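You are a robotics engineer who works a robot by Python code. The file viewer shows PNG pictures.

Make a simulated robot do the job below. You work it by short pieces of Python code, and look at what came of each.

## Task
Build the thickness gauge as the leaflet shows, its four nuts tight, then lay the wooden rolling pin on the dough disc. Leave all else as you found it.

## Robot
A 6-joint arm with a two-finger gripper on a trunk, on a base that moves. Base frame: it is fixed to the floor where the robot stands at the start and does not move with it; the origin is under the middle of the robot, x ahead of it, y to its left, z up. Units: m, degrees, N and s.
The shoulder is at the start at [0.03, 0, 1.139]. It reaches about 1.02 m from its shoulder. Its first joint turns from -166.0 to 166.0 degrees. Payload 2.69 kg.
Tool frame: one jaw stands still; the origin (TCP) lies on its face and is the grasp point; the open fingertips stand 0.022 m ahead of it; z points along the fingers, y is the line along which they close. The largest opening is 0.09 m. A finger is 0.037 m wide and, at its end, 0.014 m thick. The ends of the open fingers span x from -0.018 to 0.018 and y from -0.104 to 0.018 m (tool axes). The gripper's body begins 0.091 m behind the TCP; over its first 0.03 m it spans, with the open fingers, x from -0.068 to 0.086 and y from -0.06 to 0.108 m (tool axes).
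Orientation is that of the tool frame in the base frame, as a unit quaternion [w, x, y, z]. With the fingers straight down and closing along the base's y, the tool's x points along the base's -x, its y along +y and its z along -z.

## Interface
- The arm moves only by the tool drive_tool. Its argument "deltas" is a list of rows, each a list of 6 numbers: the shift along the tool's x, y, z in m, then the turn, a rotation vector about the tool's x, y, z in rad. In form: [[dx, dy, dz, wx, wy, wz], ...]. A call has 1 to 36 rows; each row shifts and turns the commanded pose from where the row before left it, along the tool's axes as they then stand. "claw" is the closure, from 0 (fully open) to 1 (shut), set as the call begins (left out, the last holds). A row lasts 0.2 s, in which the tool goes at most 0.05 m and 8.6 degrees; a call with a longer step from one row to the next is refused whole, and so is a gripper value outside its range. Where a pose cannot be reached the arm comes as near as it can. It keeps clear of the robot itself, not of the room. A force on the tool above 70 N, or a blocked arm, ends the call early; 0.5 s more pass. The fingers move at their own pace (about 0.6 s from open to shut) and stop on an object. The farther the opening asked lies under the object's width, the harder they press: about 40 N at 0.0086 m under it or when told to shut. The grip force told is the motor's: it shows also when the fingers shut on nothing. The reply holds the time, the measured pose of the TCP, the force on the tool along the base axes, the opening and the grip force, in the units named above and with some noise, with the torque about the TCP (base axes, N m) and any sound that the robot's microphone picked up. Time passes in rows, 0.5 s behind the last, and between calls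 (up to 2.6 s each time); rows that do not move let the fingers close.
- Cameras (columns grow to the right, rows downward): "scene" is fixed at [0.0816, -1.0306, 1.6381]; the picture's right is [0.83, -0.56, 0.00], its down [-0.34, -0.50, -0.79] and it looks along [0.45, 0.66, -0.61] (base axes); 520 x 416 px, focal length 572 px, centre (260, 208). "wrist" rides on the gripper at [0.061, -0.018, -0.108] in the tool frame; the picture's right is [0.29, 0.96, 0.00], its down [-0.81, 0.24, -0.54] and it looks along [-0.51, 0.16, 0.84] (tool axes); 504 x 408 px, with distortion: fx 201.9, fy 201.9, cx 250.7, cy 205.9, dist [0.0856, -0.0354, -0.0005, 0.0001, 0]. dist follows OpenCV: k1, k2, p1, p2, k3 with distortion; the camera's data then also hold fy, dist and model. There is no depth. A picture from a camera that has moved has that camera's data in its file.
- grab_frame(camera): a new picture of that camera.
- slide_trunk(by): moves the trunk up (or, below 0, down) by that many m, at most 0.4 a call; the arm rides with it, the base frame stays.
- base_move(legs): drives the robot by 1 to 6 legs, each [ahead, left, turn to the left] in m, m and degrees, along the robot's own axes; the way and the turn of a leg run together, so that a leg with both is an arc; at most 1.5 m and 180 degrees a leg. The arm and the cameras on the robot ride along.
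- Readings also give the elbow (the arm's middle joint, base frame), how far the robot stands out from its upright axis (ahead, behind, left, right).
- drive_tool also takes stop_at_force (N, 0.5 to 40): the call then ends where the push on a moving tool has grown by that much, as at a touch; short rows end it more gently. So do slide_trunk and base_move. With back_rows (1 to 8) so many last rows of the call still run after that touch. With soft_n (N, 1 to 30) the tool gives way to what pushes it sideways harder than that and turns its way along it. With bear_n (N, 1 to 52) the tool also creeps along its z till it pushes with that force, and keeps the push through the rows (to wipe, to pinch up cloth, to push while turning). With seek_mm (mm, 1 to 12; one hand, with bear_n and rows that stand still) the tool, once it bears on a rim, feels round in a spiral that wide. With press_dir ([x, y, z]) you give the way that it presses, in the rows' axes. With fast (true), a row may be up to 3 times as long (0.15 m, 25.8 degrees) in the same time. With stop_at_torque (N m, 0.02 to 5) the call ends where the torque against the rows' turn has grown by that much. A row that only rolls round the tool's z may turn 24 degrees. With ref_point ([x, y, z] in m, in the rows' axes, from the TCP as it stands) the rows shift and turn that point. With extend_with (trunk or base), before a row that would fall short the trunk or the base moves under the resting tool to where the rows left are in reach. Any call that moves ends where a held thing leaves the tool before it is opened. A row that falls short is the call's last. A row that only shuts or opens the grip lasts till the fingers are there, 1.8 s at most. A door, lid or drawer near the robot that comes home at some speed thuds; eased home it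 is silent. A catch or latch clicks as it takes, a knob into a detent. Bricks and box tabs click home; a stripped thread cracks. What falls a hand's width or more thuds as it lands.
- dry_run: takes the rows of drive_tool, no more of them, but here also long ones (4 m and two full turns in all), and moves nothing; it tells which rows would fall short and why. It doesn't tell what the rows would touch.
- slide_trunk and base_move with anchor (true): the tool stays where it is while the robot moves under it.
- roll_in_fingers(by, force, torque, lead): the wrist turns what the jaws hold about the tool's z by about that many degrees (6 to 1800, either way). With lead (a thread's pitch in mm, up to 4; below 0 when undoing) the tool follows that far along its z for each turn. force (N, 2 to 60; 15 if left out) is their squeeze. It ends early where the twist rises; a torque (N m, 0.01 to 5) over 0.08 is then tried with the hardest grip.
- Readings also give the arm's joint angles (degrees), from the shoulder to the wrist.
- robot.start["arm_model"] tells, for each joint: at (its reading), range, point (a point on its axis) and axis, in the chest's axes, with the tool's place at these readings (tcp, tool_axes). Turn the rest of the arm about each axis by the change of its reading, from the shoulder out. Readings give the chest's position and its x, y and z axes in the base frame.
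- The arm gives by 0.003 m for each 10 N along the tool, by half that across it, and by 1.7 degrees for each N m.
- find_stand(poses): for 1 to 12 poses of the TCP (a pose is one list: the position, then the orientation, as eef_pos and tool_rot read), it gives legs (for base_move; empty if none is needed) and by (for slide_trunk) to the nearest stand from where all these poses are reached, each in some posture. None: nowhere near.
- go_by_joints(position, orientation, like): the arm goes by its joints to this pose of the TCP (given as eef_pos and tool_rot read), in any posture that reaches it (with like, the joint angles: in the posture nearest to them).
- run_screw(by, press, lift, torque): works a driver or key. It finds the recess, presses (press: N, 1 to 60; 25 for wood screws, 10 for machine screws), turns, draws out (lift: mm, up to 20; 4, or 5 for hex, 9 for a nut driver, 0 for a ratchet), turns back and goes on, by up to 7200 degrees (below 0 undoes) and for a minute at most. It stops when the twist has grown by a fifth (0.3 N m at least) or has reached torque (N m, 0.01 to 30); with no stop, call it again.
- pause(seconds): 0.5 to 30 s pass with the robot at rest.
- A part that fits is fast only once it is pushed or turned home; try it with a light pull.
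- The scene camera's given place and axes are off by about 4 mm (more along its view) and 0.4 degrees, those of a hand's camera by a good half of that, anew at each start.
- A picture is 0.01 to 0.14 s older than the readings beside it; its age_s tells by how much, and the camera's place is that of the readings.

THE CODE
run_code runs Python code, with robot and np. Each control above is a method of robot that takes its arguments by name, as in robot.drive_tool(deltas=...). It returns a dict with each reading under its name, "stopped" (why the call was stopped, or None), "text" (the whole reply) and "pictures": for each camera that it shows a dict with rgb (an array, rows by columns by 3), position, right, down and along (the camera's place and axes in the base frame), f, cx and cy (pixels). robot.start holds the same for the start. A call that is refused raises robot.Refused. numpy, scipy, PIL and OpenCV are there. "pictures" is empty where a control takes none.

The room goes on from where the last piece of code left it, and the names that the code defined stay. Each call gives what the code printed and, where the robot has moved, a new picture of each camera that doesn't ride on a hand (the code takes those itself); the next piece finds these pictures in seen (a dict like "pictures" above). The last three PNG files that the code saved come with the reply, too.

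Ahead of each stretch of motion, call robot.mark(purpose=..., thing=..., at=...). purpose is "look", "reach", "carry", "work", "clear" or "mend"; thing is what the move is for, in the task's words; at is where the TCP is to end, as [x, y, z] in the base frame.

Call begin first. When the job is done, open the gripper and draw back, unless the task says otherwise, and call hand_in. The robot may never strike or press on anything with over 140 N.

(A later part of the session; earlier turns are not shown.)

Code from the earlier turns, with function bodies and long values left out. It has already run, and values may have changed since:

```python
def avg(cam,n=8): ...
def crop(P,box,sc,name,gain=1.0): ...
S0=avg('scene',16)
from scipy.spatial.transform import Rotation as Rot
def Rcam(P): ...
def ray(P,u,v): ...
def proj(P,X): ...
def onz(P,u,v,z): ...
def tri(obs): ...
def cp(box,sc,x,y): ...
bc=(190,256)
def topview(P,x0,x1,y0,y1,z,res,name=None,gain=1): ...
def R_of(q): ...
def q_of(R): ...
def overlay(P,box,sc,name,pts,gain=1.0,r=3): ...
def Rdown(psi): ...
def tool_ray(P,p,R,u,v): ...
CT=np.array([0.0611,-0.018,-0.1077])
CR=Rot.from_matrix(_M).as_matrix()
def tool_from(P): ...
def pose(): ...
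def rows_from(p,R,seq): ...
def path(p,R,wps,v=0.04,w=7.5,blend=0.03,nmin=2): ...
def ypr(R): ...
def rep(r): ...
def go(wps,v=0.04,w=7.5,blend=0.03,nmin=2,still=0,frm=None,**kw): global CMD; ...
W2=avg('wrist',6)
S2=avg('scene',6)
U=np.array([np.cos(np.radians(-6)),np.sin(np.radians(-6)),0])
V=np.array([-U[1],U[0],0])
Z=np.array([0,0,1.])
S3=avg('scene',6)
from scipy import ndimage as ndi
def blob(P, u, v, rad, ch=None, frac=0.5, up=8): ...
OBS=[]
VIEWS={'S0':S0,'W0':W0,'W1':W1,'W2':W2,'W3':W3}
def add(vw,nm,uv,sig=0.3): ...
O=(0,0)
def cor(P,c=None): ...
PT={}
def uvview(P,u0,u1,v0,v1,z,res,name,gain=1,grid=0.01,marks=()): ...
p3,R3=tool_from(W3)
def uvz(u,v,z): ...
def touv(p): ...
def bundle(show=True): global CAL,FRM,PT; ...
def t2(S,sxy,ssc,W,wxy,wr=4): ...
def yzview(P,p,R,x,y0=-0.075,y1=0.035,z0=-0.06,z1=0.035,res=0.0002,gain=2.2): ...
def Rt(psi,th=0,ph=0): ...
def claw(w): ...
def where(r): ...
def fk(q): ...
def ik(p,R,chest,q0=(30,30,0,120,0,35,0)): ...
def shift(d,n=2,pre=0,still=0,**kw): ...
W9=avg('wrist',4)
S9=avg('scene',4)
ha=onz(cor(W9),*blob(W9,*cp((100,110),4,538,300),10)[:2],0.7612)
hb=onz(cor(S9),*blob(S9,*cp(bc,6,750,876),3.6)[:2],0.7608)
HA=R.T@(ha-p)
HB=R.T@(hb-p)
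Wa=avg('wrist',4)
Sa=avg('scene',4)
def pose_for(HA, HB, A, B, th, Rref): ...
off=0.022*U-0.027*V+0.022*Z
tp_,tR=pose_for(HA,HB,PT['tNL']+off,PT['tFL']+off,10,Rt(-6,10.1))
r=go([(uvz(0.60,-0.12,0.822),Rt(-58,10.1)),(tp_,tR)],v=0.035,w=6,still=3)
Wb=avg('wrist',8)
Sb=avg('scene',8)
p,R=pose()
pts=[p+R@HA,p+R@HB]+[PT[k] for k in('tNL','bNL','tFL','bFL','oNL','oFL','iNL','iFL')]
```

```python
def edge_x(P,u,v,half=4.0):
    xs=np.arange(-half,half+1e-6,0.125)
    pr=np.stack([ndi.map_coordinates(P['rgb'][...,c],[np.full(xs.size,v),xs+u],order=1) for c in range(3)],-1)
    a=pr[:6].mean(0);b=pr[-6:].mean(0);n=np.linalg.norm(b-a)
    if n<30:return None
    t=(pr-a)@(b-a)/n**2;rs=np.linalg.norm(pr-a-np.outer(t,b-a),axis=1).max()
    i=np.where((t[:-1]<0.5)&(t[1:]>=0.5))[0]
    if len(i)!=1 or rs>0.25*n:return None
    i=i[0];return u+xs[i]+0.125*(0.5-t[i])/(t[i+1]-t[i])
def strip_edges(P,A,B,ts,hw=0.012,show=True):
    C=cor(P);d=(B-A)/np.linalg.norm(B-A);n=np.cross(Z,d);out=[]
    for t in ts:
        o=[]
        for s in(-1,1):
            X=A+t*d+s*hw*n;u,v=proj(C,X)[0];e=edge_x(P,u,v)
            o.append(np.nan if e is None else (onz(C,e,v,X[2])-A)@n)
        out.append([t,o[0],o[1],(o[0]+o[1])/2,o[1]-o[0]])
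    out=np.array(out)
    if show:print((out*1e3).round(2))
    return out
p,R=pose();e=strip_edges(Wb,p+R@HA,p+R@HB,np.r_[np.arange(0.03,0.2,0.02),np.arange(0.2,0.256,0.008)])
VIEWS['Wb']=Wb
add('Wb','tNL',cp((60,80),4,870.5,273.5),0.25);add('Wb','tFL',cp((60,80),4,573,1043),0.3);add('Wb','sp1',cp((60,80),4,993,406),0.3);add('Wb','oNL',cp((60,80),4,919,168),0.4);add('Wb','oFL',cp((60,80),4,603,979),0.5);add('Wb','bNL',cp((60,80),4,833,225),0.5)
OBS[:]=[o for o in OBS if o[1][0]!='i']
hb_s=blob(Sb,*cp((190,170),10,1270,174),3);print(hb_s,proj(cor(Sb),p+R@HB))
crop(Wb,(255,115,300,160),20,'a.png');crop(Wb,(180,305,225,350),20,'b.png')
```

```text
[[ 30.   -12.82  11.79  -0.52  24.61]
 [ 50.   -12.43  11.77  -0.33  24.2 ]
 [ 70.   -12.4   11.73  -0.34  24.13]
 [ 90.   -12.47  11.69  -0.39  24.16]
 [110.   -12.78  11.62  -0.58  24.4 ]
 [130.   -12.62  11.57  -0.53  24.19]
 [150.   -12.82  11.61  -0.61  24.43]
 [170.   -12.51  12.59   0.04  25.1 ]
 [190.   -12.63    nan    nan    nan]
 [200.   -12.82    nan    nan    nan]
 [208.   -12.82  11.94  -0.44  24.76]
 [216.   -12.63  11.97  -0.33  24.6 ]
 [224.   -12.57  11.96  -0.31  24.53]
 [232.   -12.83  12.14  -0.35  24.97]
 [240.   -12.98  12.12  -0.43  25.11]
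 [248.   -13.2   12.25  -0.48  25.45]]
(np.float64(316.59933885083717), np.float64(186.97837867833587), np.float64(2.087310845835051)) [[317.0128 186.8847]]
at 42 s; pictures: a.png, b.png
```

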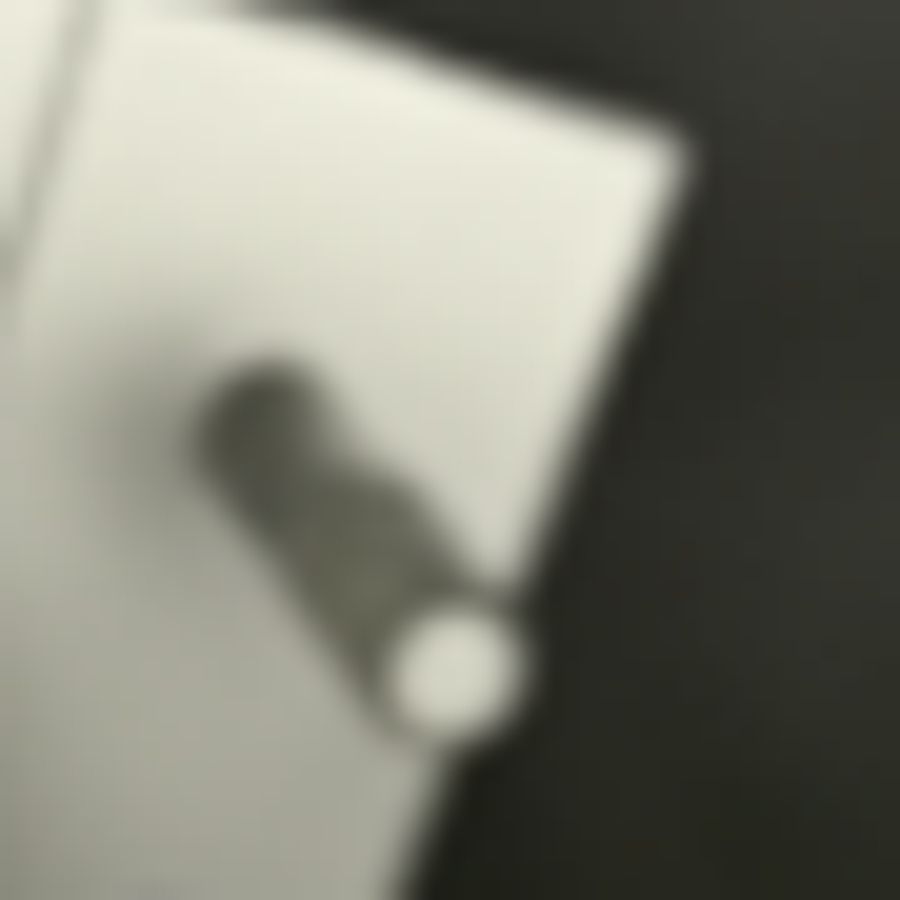

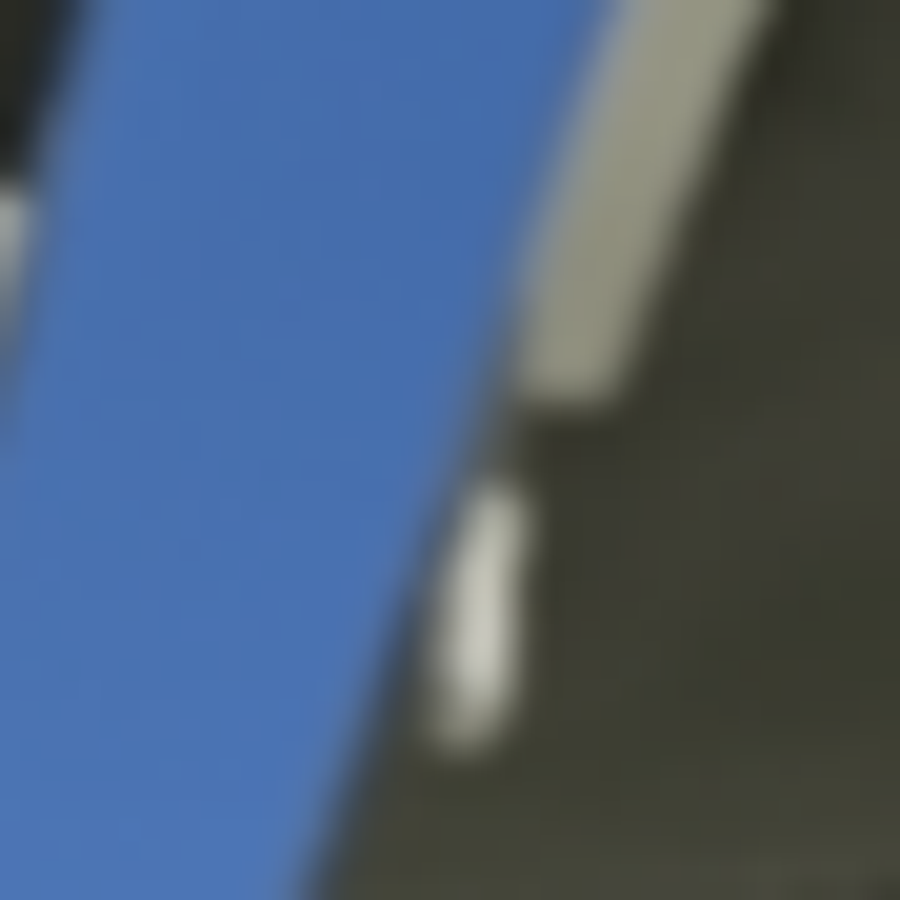

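```python
C=cor(Wb);A=onz(C,*cp((255,115),20,456,674),0.7706);B=onz(C,*cp((180,305),20,466,735),0.7706);print(touv(A),touv(B),touv(PT['tNL']),touv(PT['tFL']))
HB=HA+(HB-HA)*0.2717/np.linalg.norm(HB-HA)
A=(A+PT['tNL'])/2;B=uvz((A@U)+0.2717,(B+PT['tFL'])@V/2,0.7706)
def herr():
    p,R=pose();print('hole err mm: near',(touv(p+R@HA-A)*1e3).round(1),'far',(touv(p+R@HB-B)*1e3).round(1))
tp_,tR=pose_for(HA,HB,A+0.008*Z,B+0.016*Z,10,Rt(-6,10))
p,R=pose()
r=go([(tp_+0.012*Z,tR),(tp_,tR)],v=0.012,blend=0.005,still=2);where(r);herr()
Wc=avg('wrist',6);Sc=avg('scene',6);p,R=pose()
pts=[p+R@HA,p+R@HB]+[PT[k] for k in('tNL','bNL','tFL','bFL','oNL','oFL','sp1')]
overlay(cor(Wc),(160,120,340,260),7,'a.png',pts,1.4)
overlay(cor(Sc),(190,170,330,250),10,'b.png',pts,1.3)
```

```text
[ 0.5944 -0.0114  0.7706] [ 0.8689 -0.013   0.7706] [ 0.5942 -0.0121  0.7706] [ 0.8658 -0.0132  0.7706]
t 43.2 stop None pos [ 0.5901 -0.0651  0.7862] ypr [-5.75 -1.55 10.16] F [-0.8, 0.0, -1.0] T [-0.02, 0.07, 0.03] w 0.0235 ff 39.3
    {'mean force': [-0.31, -0.15, -0.83], "joints allow a turn about the tool's z of": [180.0, -160.0]}
uv [ 0.5937 -0.003   0.7862] [ 0.5935 -0.0011  0.7869]
hole err mm: near [-1.9 -1.1  6.4] far [-2.  -1.1 13.3]
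at 43 s; pictures: scene, a.png, b.png
```

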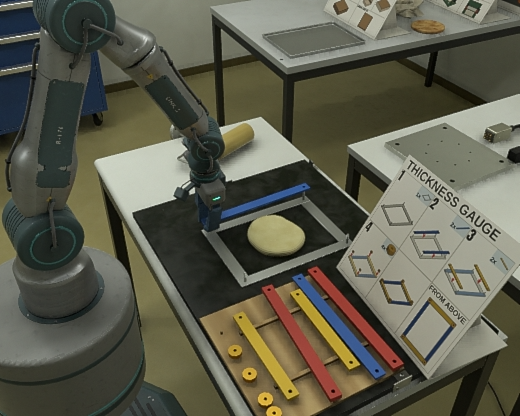

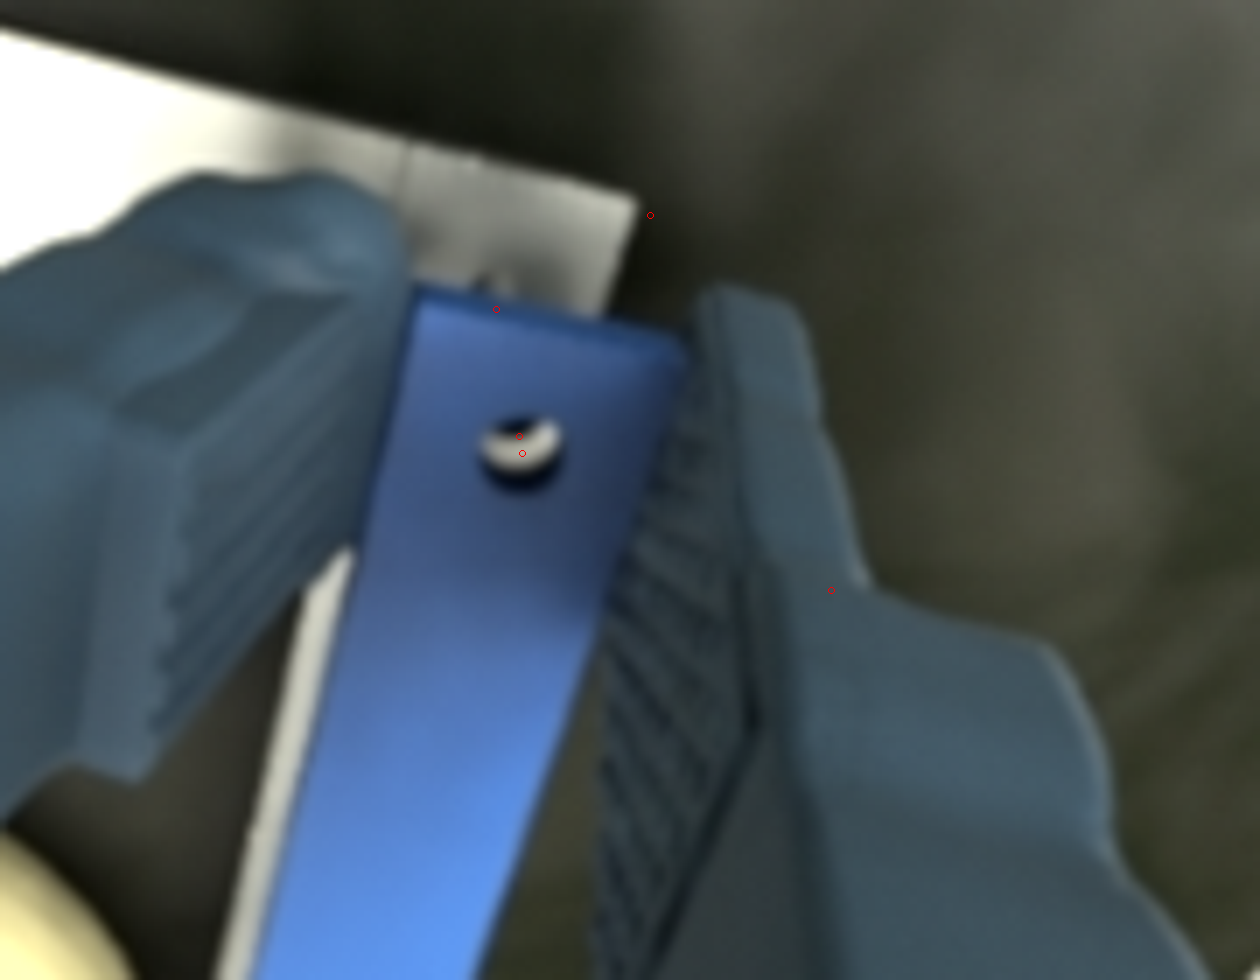

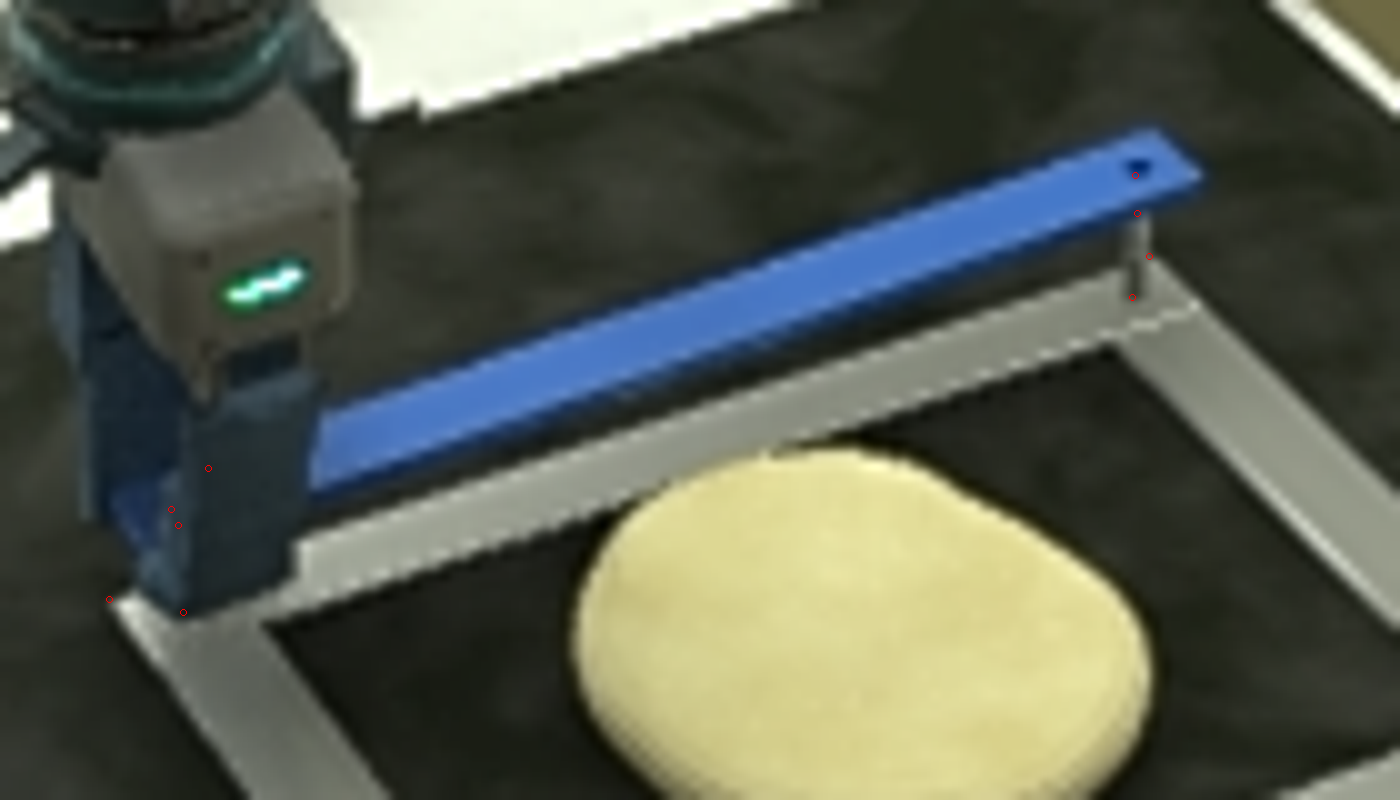

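```python
def atpose(P,p,R):
    Q=dict(P);Q['position']=p+R@CT;Q['right'],Q['down'],Q['along']=(R@CR).T;return Q
Wt=atpose(Wc,tp_,tR)
oc=onz(cor(Wb),*cp((255,115),20,700,137),0.7434)
pts=[tp_+tR@HA,A,A-0.0272*Z,oc]+[A+0.0024*(np.cos(a)*U+np.sin(a)*V) for a in np.arange(0,6.28,0.8)]
overlay(cor(Wt),(205,135,265,200),16,'a.png',pts,1.6)
def bar_edge(P,vedge,us,z=0.7434):
    C=cor(P);out=[]
    for u_ in us:
        uu,vv=proj(C,uvz(u_,vedge,z))[0];e=edge_x(P,uu,vv,3.0)
        out.append(np.nan if e is None else onz(C,e,vv,z)@V)
    return (np.array(out)*1e3).round(1)
us=np.arange(0.66,0.85,0.02)
print(bar_edge(Wt,-0.0255,us));print(bar_edge(Wc,-0.0265,us));print(bar_edge(Wb,0.001,us))
print(proj(cor(Sc),tp_+tR@HB),blob(Sc,*cp((190,170),10,1138,167),3))
crop(Wc,(140,200,260,380),6,'b.png',1.3)
```

```text
[-24.2 -24.4 -24.5 -24.6 -24.9 -24.8 -25.  -25.  -25.1 -25.2]
[-25.4 -25.6 -25.7 -25.8 -26.1 -26.1 -26.1 -26.3 -26.5 -26.6]
[ nan  nan  0.1 -0.  -0.2 -0.3 -0.3 -0.5 -0.6 -0.9]
[[303.5437 185.7921]] (np.float64(303.38200750288576), np.float64(186.28644190073103), np.float64(2.1204073057660513))
at 43 s; pictures: a.png, b.png
```

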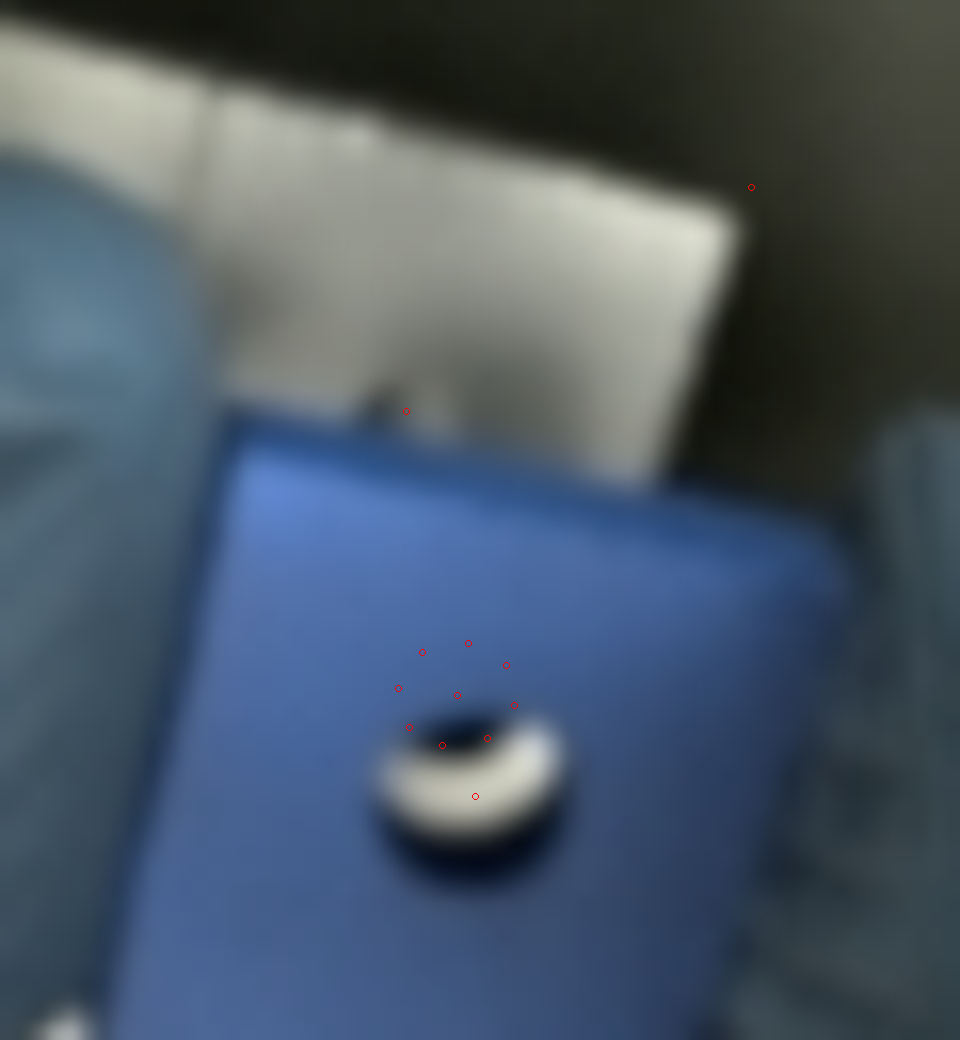

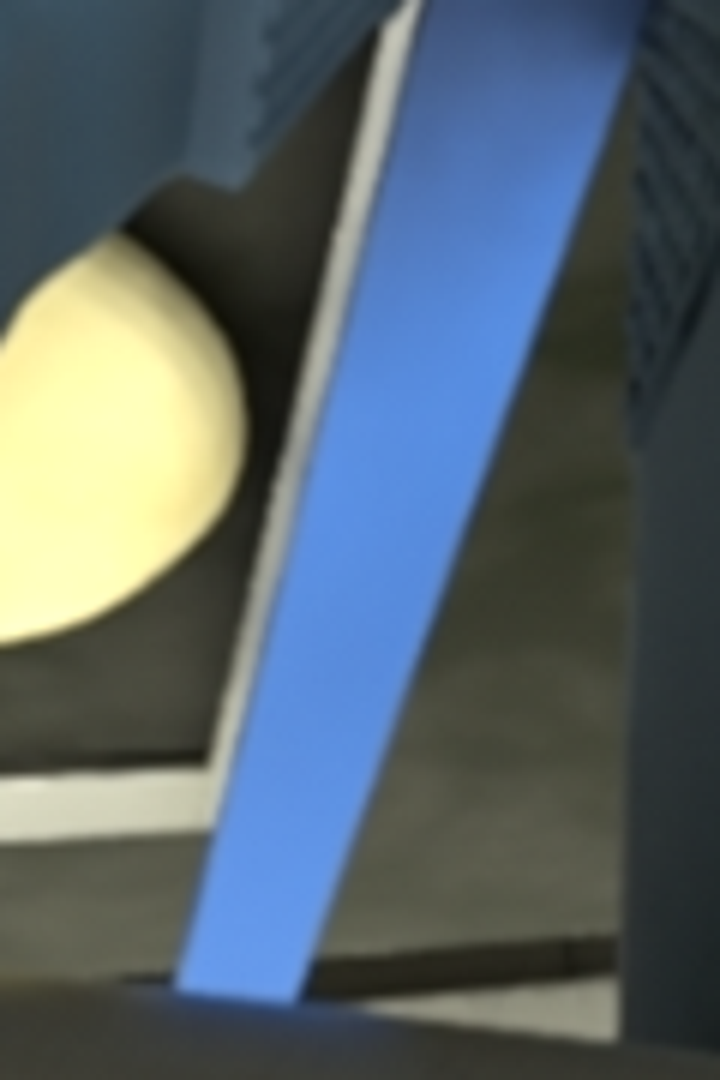

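```python
robot.mark(purpose='carry',thing='blue strip',at=[float(x) for x in tp_-0.02*Z])
w1=pose_for(HA,HB,A-0.003*Z+0.0002*U,B+0.006*Z,10,Rt(-6,10));w2=pose_for(HA,HB,A-0.006*Z+0.0002*U,B-0.002*Z,10,Rt(-6,10))
r=go([w1,w2],v=0.002,w=0.25,blend=0.001,frm=(tp_,tR),stop_at_force=2.5,still=2);herr()
Wc=avg('wrist',4);Sc=avg('scene',6)
crop(Wc,(160,120,340,260),6,'a.png',1.4)
crop(Sc,(190,170,330,250),10,'b.png',1.3)
```

```text
t 44.6 stop stopped in row 4: the force on the tool changed by as much as was asked; the commanded pose now lies on the row's line, as far along as the tool got pos [ 0.5918 -0.0649  0.7831] ypr [-5.71 -1.85 10.01] F [0.1, 0.1, -1.1] T [0.03, 0.05, 0.02] w 0.0235 ff 39.6
    {"joints allow a turn about the tool's z of": [180.0, -160.0], 'stopped in row 4': "the force on the tool changed by as much as was asked; the commanded pose now lies on the row's line, as far along as the tool got"}
hole err mm: near [-0.2 -0.8  3.4] far [-0.4 -0.6 11.7]
at 45 s; pictures: scene, a.png, b.png
```

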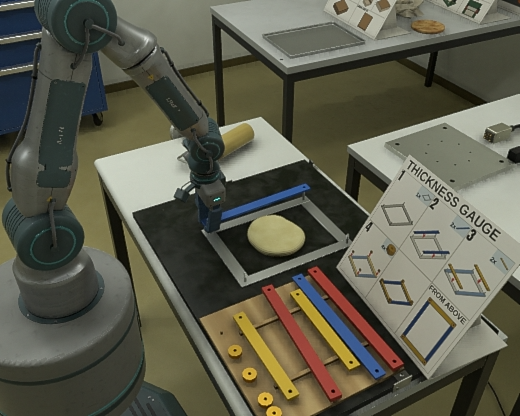

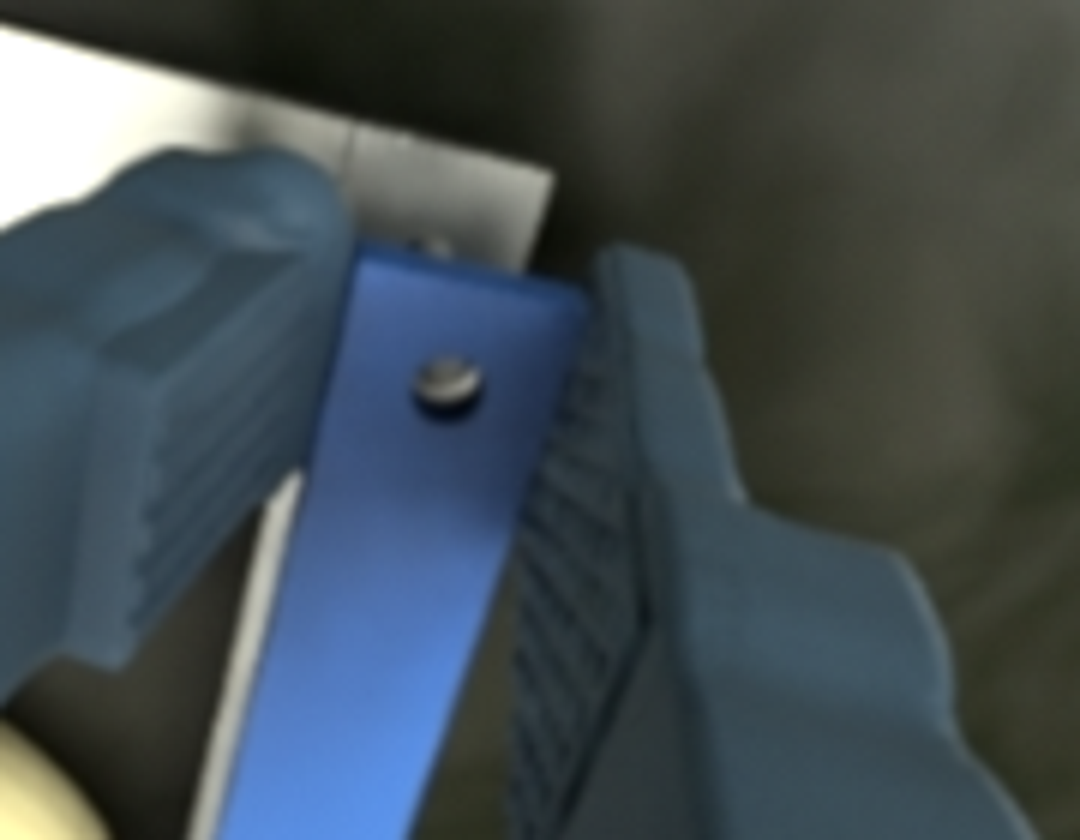

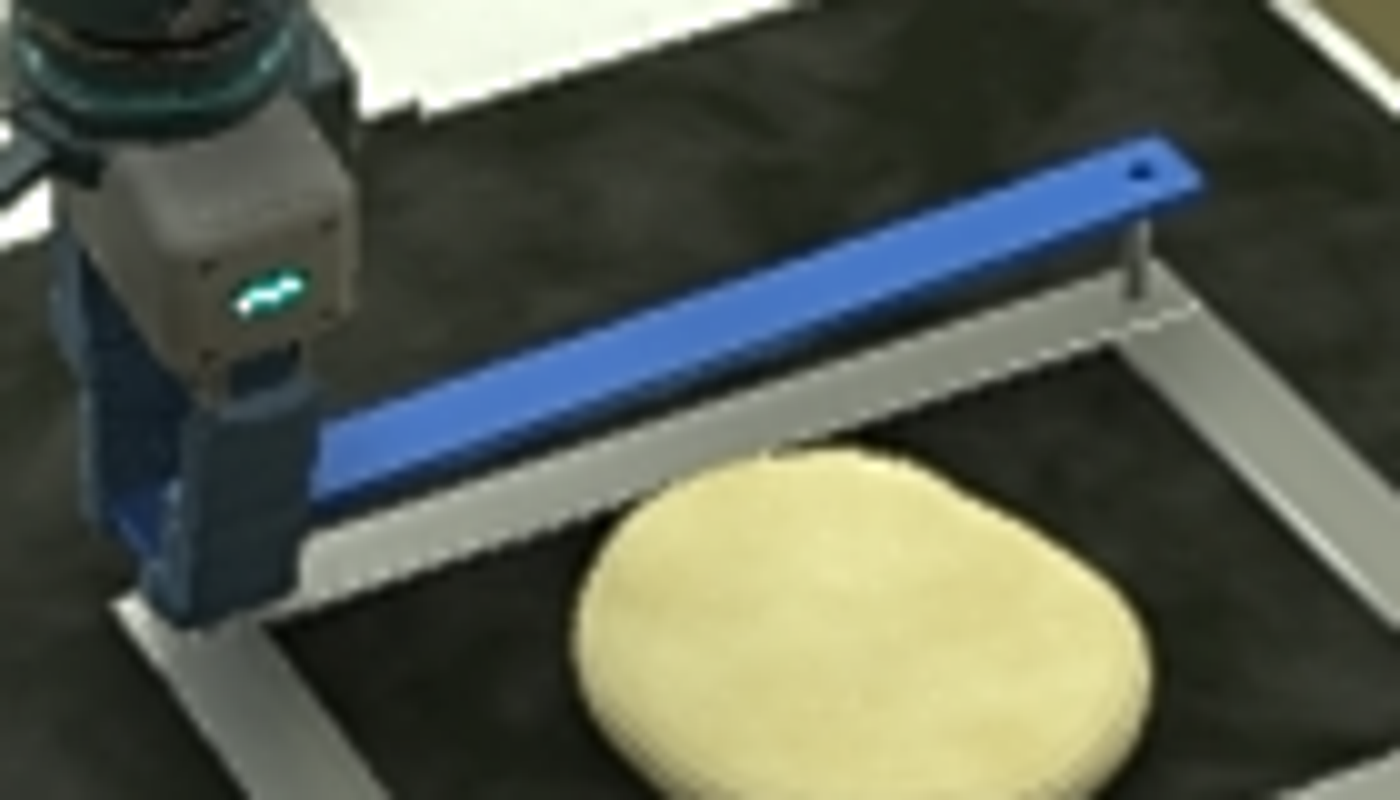

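```python
def edge_n(P,X,n,half=0.003):
    # edge position along world direction n near X
    C=cor(P);s=np.linspace(-half,half,61);uv=proj(C,X+np.outer(s,n));g=ndi.map_coordinates(P['rgb'].mean(2),[uv[:,1],uv[:,0]],order=1)
    a,b=g[:6].mean(),g[-6:].mean();t=(g-a)/(b-a);i=np.where((t[:-1]<0.5)&(t[1:]>=0.5))[0][0]
    return (X@n+s[i]+(s[1]-s[0])*(0.5-t[i])/(t[i+1]-t[i]))
for P in(Wb,Wc):
    print([round(edge_n(P,uvz(0.581,v_,0.7434),U)*1e3,1) for v_ in(-0.005,-0.015,-0.03,-0.05,-0.08)],[round(edge_n(P,uvz(u_,0.001,0.7434),V)*1e3,1) for u_ in(0.585,0.59)])
print(bar_edge(Wc,-0.0255,us))
p,R=pose()
pts=[p+R@HA]+[A+0.0024*(np.cos(a)*U+np.sin(a)*V) for a in np.arange(0,6.28,0.8)]+[p+R@HA+0.00375*(np.cos(a)*U+np.sin(a)*V) for a in np.arange(0,6.28,0.4)]
overlay(cor(Wc),(220,170,250,200),30,'a.png',pts,1.6)
```

```text
[np.float64(580.4), np.float64(580.2), np.float64(580.3), np.float64(580.2), np.float64(580.1)] [np.float64(0.7), np.float64(0.6)]
[np.float64(579.5), np.float64(579.6), np.float64(579.5), np.float64(579.7), np.float64(579.7)] [np.float64(-0.2), np.float64(-0.3)]
[-24.9 -25.1 -25.3 -25.4 -25.6 -25.8 -25.8 -25.9 -26.2 -26.5]
at 45 s; pictures: a.png
```

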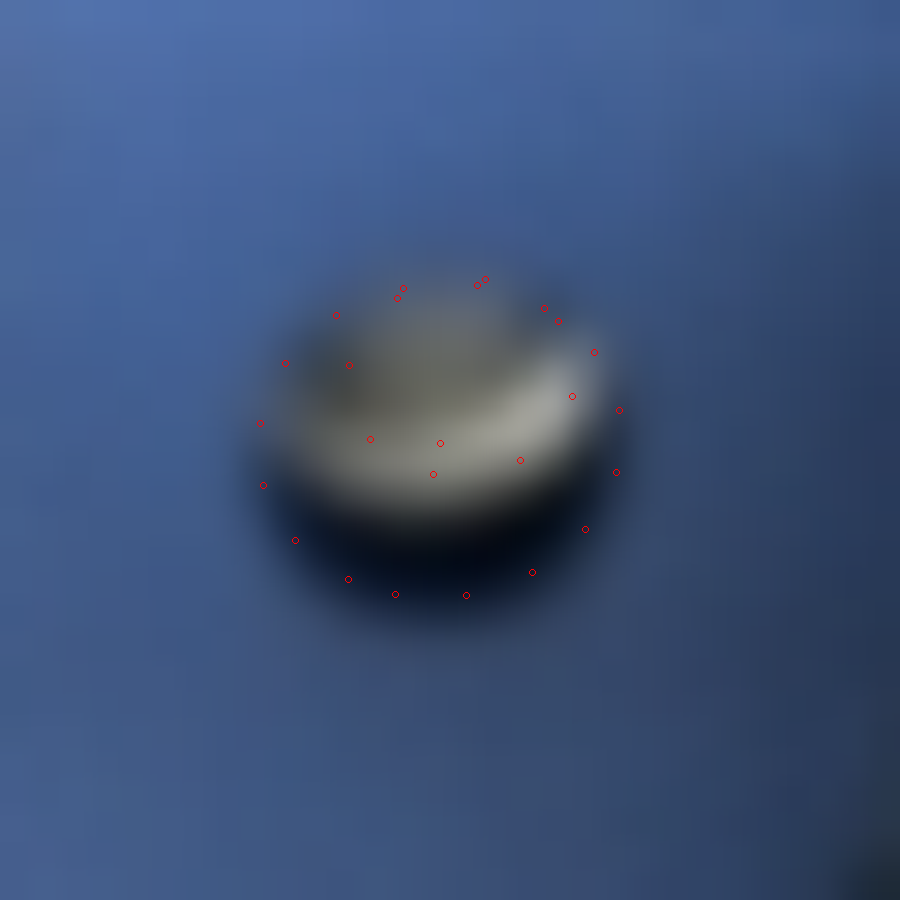

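```python
A2=A-0.0008*U-0.0006*V;B2=B-0.0008*U-0.0009*V
w0=pose_for(HA,HB,A2+0.0034*Z,B2+0.012*Z,10,Rt(-6,10));w1=pose_for(HA,HB,A2-0.003*Z,B2+0.007*Z,10,Rt(-6,10));w2=pose_for(HA,HB,A2-0.006*Z,B2-0.002*Z,10,Rt(-6,10))
r=go([w0,w1,w2],v=0.002,w=0.25,blend=0.0003,stop_at_force=4,still=2);herr()
Wc=avg('wrist',4);Sc=avg('scene',6)
crop(Wc,(160,120,340,380),4,'a.png',1.4)
crop(Sc,(190,170,330,250),10,'b.png',1.3)
```

```text
t 47.4 stop None pos [ 0.591  -0.065   0.7737] ypr [-5.8  -1.03 10.12] F [0.5, 0.2, -0.4] T [0.01, 0.09, 0.0] w 0.0235 ff 38.9
    {'mean force': [0.13, 0.37, -0.51], "joints allow a turn about the tool's z of": [180.0, -160.0]}
hole err mm: near [-1.1 -1.  -6.1] far [-1.2 -1.2 -1.6]
at 47 s; pictures: scene, a.png, b.png
```

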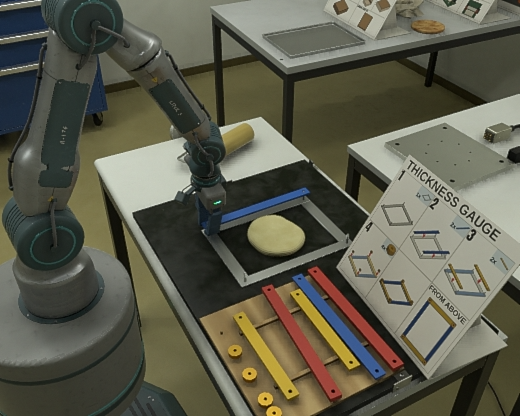

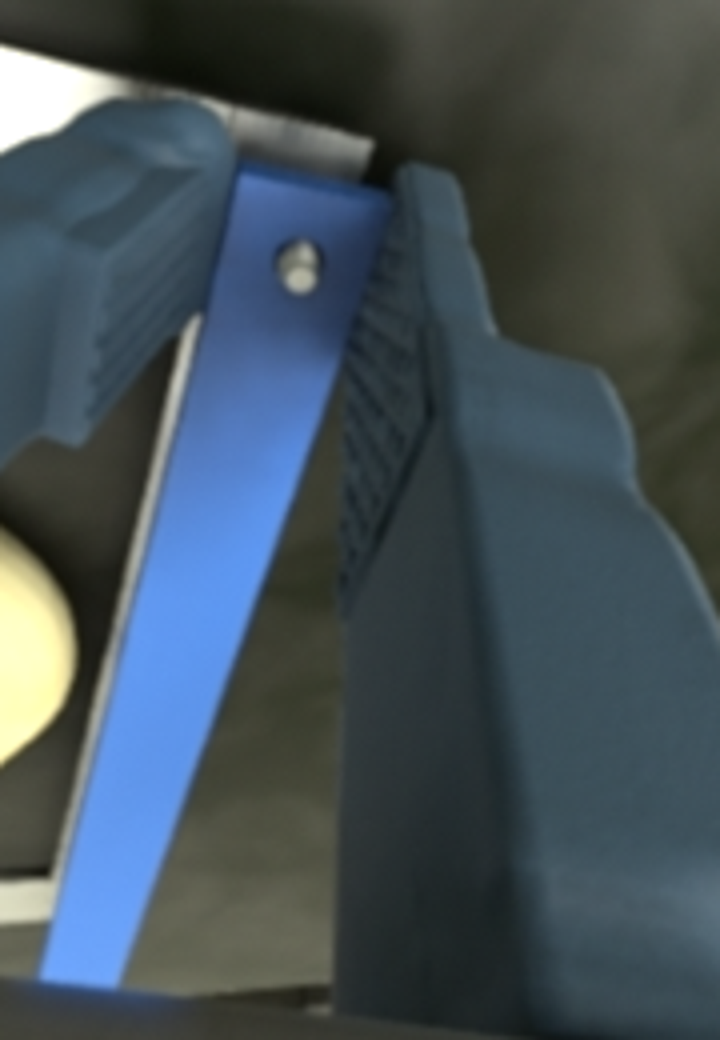

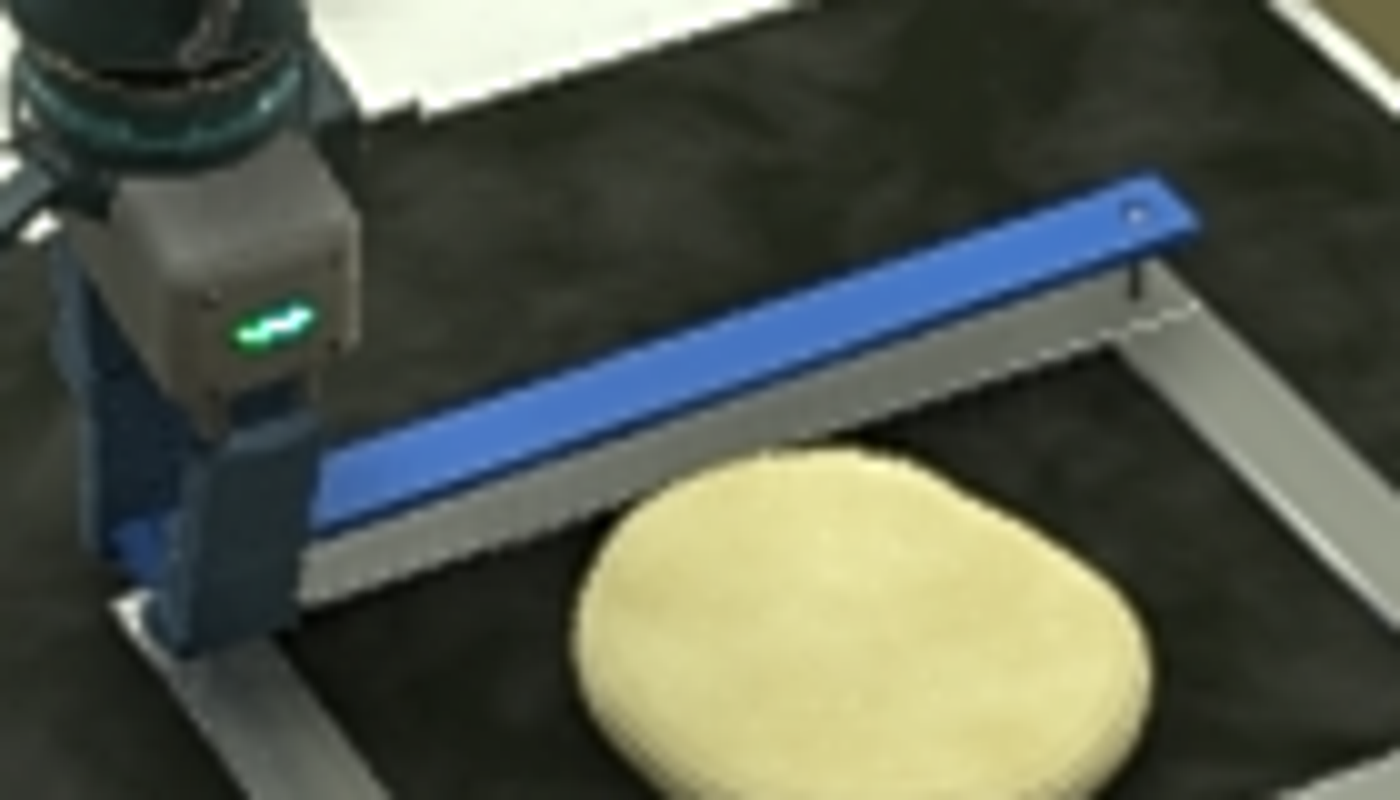

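```python
w3=pose_for(HA,HB,A2-0.011*Z+0.0003*U,B2-0.019*Z,10,Rt(-6,10))
r=go([w3],v=0.003,w=0.7,frm=w2,stop_at_force=5);herr()
if not r['stopped']:
    robot.mark(purpose='clear',thing='blue strip',at=[float(x) for x in w3[0]+0.05*Z])
    r=shift(0.002*V+0.0005*Z,1,pre=1,still=1,claw=claw(0.032))
Wc=avg('wrist',4);Sc=avg('scene',6)
crop(Wc,(160,120,340,380),4,'a.png',1.4)
crop(Sc,(190,170,330,250),10,'b.png',1.3)
```

```text
t 49.0 stop None pos [ 0.5925 -0.0653  0.7693] ypr [-5.67  1.67 10.06] F [0.1, 0.4, -1.1] T [-0.02, 0.09, 0.0] w 0.0235 ff 39.5
    {"joints allow a turn about the tool's z of": [180.0, -160.0]}
hole err mm: near [ -0.   -1.1 -10.4] far [ -0.2  -0.7 -18.7]
t 50.1 stop None pos [ 0.5918 -0.0634  0.7707] ypr [-5.69  1.59 10.1 ] F [0.3, 0.2, 0.6] T [0.02, 0.01, 0.02] w 0.0317 ff 0.0
    {"joints allow a turn about the tool's z of": [180.0, -160.0]}
at 50 s; pictures: scene, a.png, b.png
```

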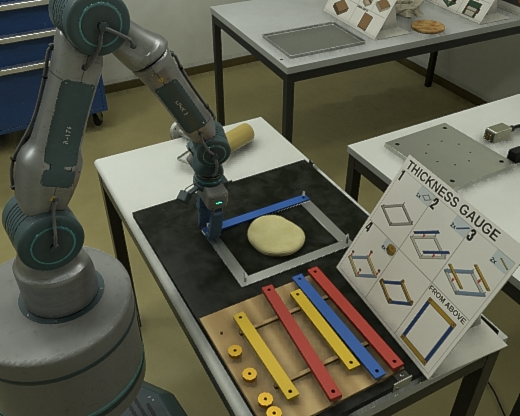

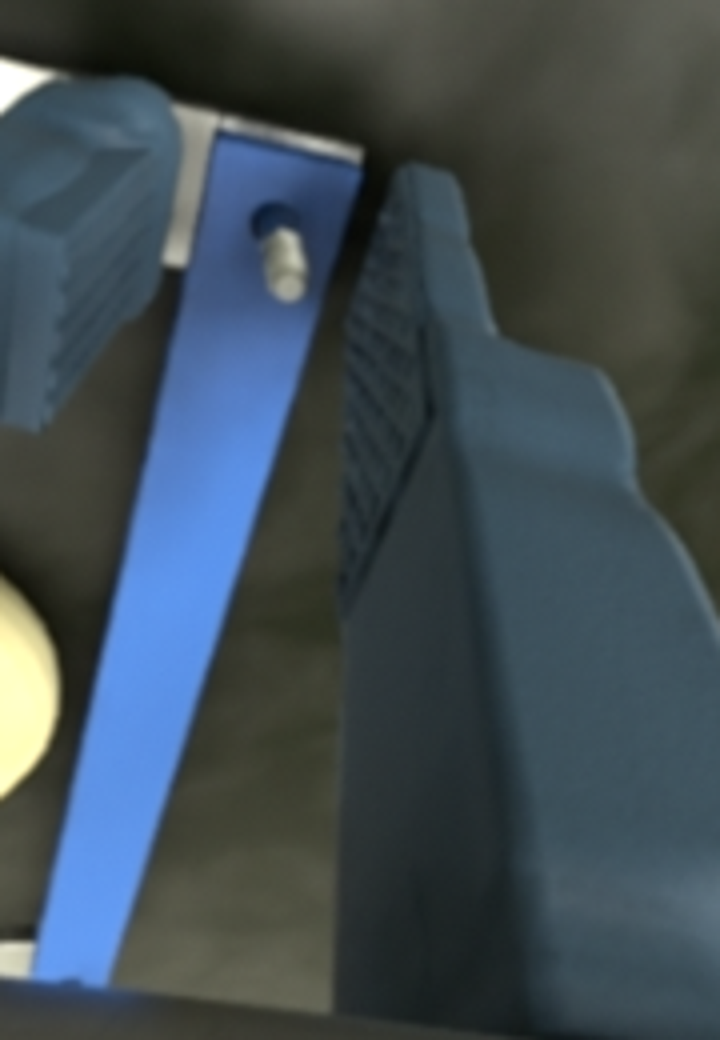

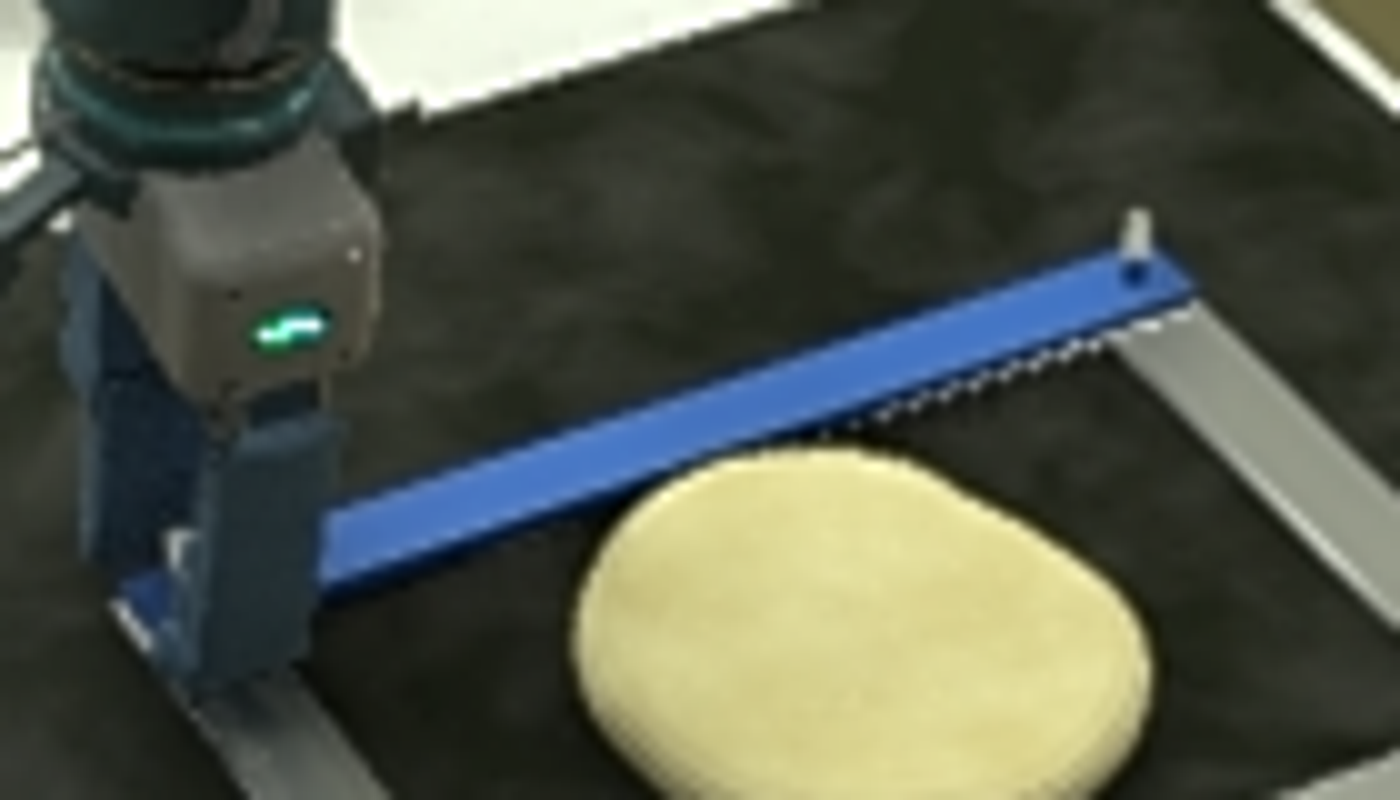

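```python
C=cor(S3)
for nm,xy in [('right',(938,480)),('low right',(915,635)),('bottom',(890,650)),('top',(860,335))]:
    o,d=tool_ray(C,p3,R3,*cp((170,150),6,*xy));print(nm,[(o+d*(x-o[0])/d[0]).round(3) for x in(0,-0.02,-0.04)])
p2,R2=tool_from(W2)
for nm,xy in [('right',(847,765)),('top',(775,598))]:
    o,d=tool_ray(cor(S2),p2,R2,*cp((130,30),7,*xy));print(nm,[(o+d*(x-o[0])/d[0]).round(3) for x in(0,-0.02,-0.04)])
L0=PT['L0'];L1=onz(cor(S0),*cp((330,150),6,597,1385),L0[2]);e=(L1-L0)/np.linalg.norm(L1-L0)
o,d=ray(cor(S0),*cp((330,150),6,457,28));LT=o+d*((L0-o)@e)/(d@e);print('leaflet',touv(L0),touv(L1),touv(LT))
# left edge as the cut of two viewing planes
def plane(P,a,b):
    o,d1=ray(cor(P),*a);_,d2=ray(cor(P),*b);n=np.cross(d1,d2);return n/np.linalg.norm(n)
n1=plane(S0,cp((330,150),6,22,712),cp((330,150),6,457,28));n2=plane(W2,cp(O,3,620,818),cp(O,3,632,1100));dl=np.cross(n1,n2);dl/=dl[2];print(touv(dl))
print('base plate',touv(onz(cor(W2),*cp(O,3,725,968),0.741)))
```

```text
right [array([ 0.   ,  0.135, -0.097]), array([-0.02 ,  0.12 , -0.118]), array([-0.04 ,  0.104, -0.139])]
low right [array([ 0.   ,  0.132, -0.031]), array([-0.02 ,  0.117, -0.054]), array([-0.04 ,  0.101, -0.076])]
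bottom [array([ 0.   ,  0.122, -0.029]), array([-0.02 ,  0.107, -0.051]), array([-0.04 ,  0.092, -0.074])]
top [array([ 0.   ,  0.1  , -0.169]), array([-0.02 ,  0.086, -0.187]), array([-0.04 ,  0.071, -0.206])]
right [array([0.   , 0.412, 0.095]), array([-0.02 ,  0.313,  0.035]), array([-0.04 ,  0.214, -0.025])]
top [array([ 0.   ,  0.285, -0.048]), array([-0.02 ,  0.195, -0.098]), array([-0.04 ,  0.105, -0.147])]
leaflet [ 0.7872 -0.2683  0.7437] [ 0.7728 -0.5993  0.7437] [ 0.9381 -0.2748  1.0052]
[ 0.5725 -0.031   1.    ]
base plate [ 0.9786 -0.2768  0.741 ]
at 50 s; pictures: none, as the robot has not moved
```

```python
p,R=pose()
robot.mark(purpose='reach',thing='second blue strip',at=[float(x) for x in uvz(0.706,-0.2755,0.769)])
r=go([(p+0.05*Z,R),(uvz(0.69,-0.26,0.825),Rt(-92,3)),(uvz(0.699,-0.2755,0.797),Rt(-96.25,2))],v=0.04,w=7.5,still=2);where(r)
Wd=avg('wrist',6);Sd=avg('scene',6)
overlay(cor(Wd),(0,0,504,408),3,'a.png',[PT[k] for k in PT if k[:2] not in('B1','R1')],1.2)
crop(Sd,(190,170,360,310),8,'b.png',1.3)
```

```text
t 54.0 stop None pos [ 0.6652 -0.3478  0.7951] ypr [-95.96   0.08   2.06] F [-0.2, 0.5, 0.4] T [0.0, -0.01, -0.03] w 0.0317 ff 0.1
    {'mean force': [0.14, -0.16, 0.03], "joints allow a turn about the tool's z of": [100.0, -240.0]}
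uv [ 0.6979 -0.2763  0.7951] [ 0.6977 -0.2762  0.7958]
at 54 s; pictures: scene, a.png, b.png
```

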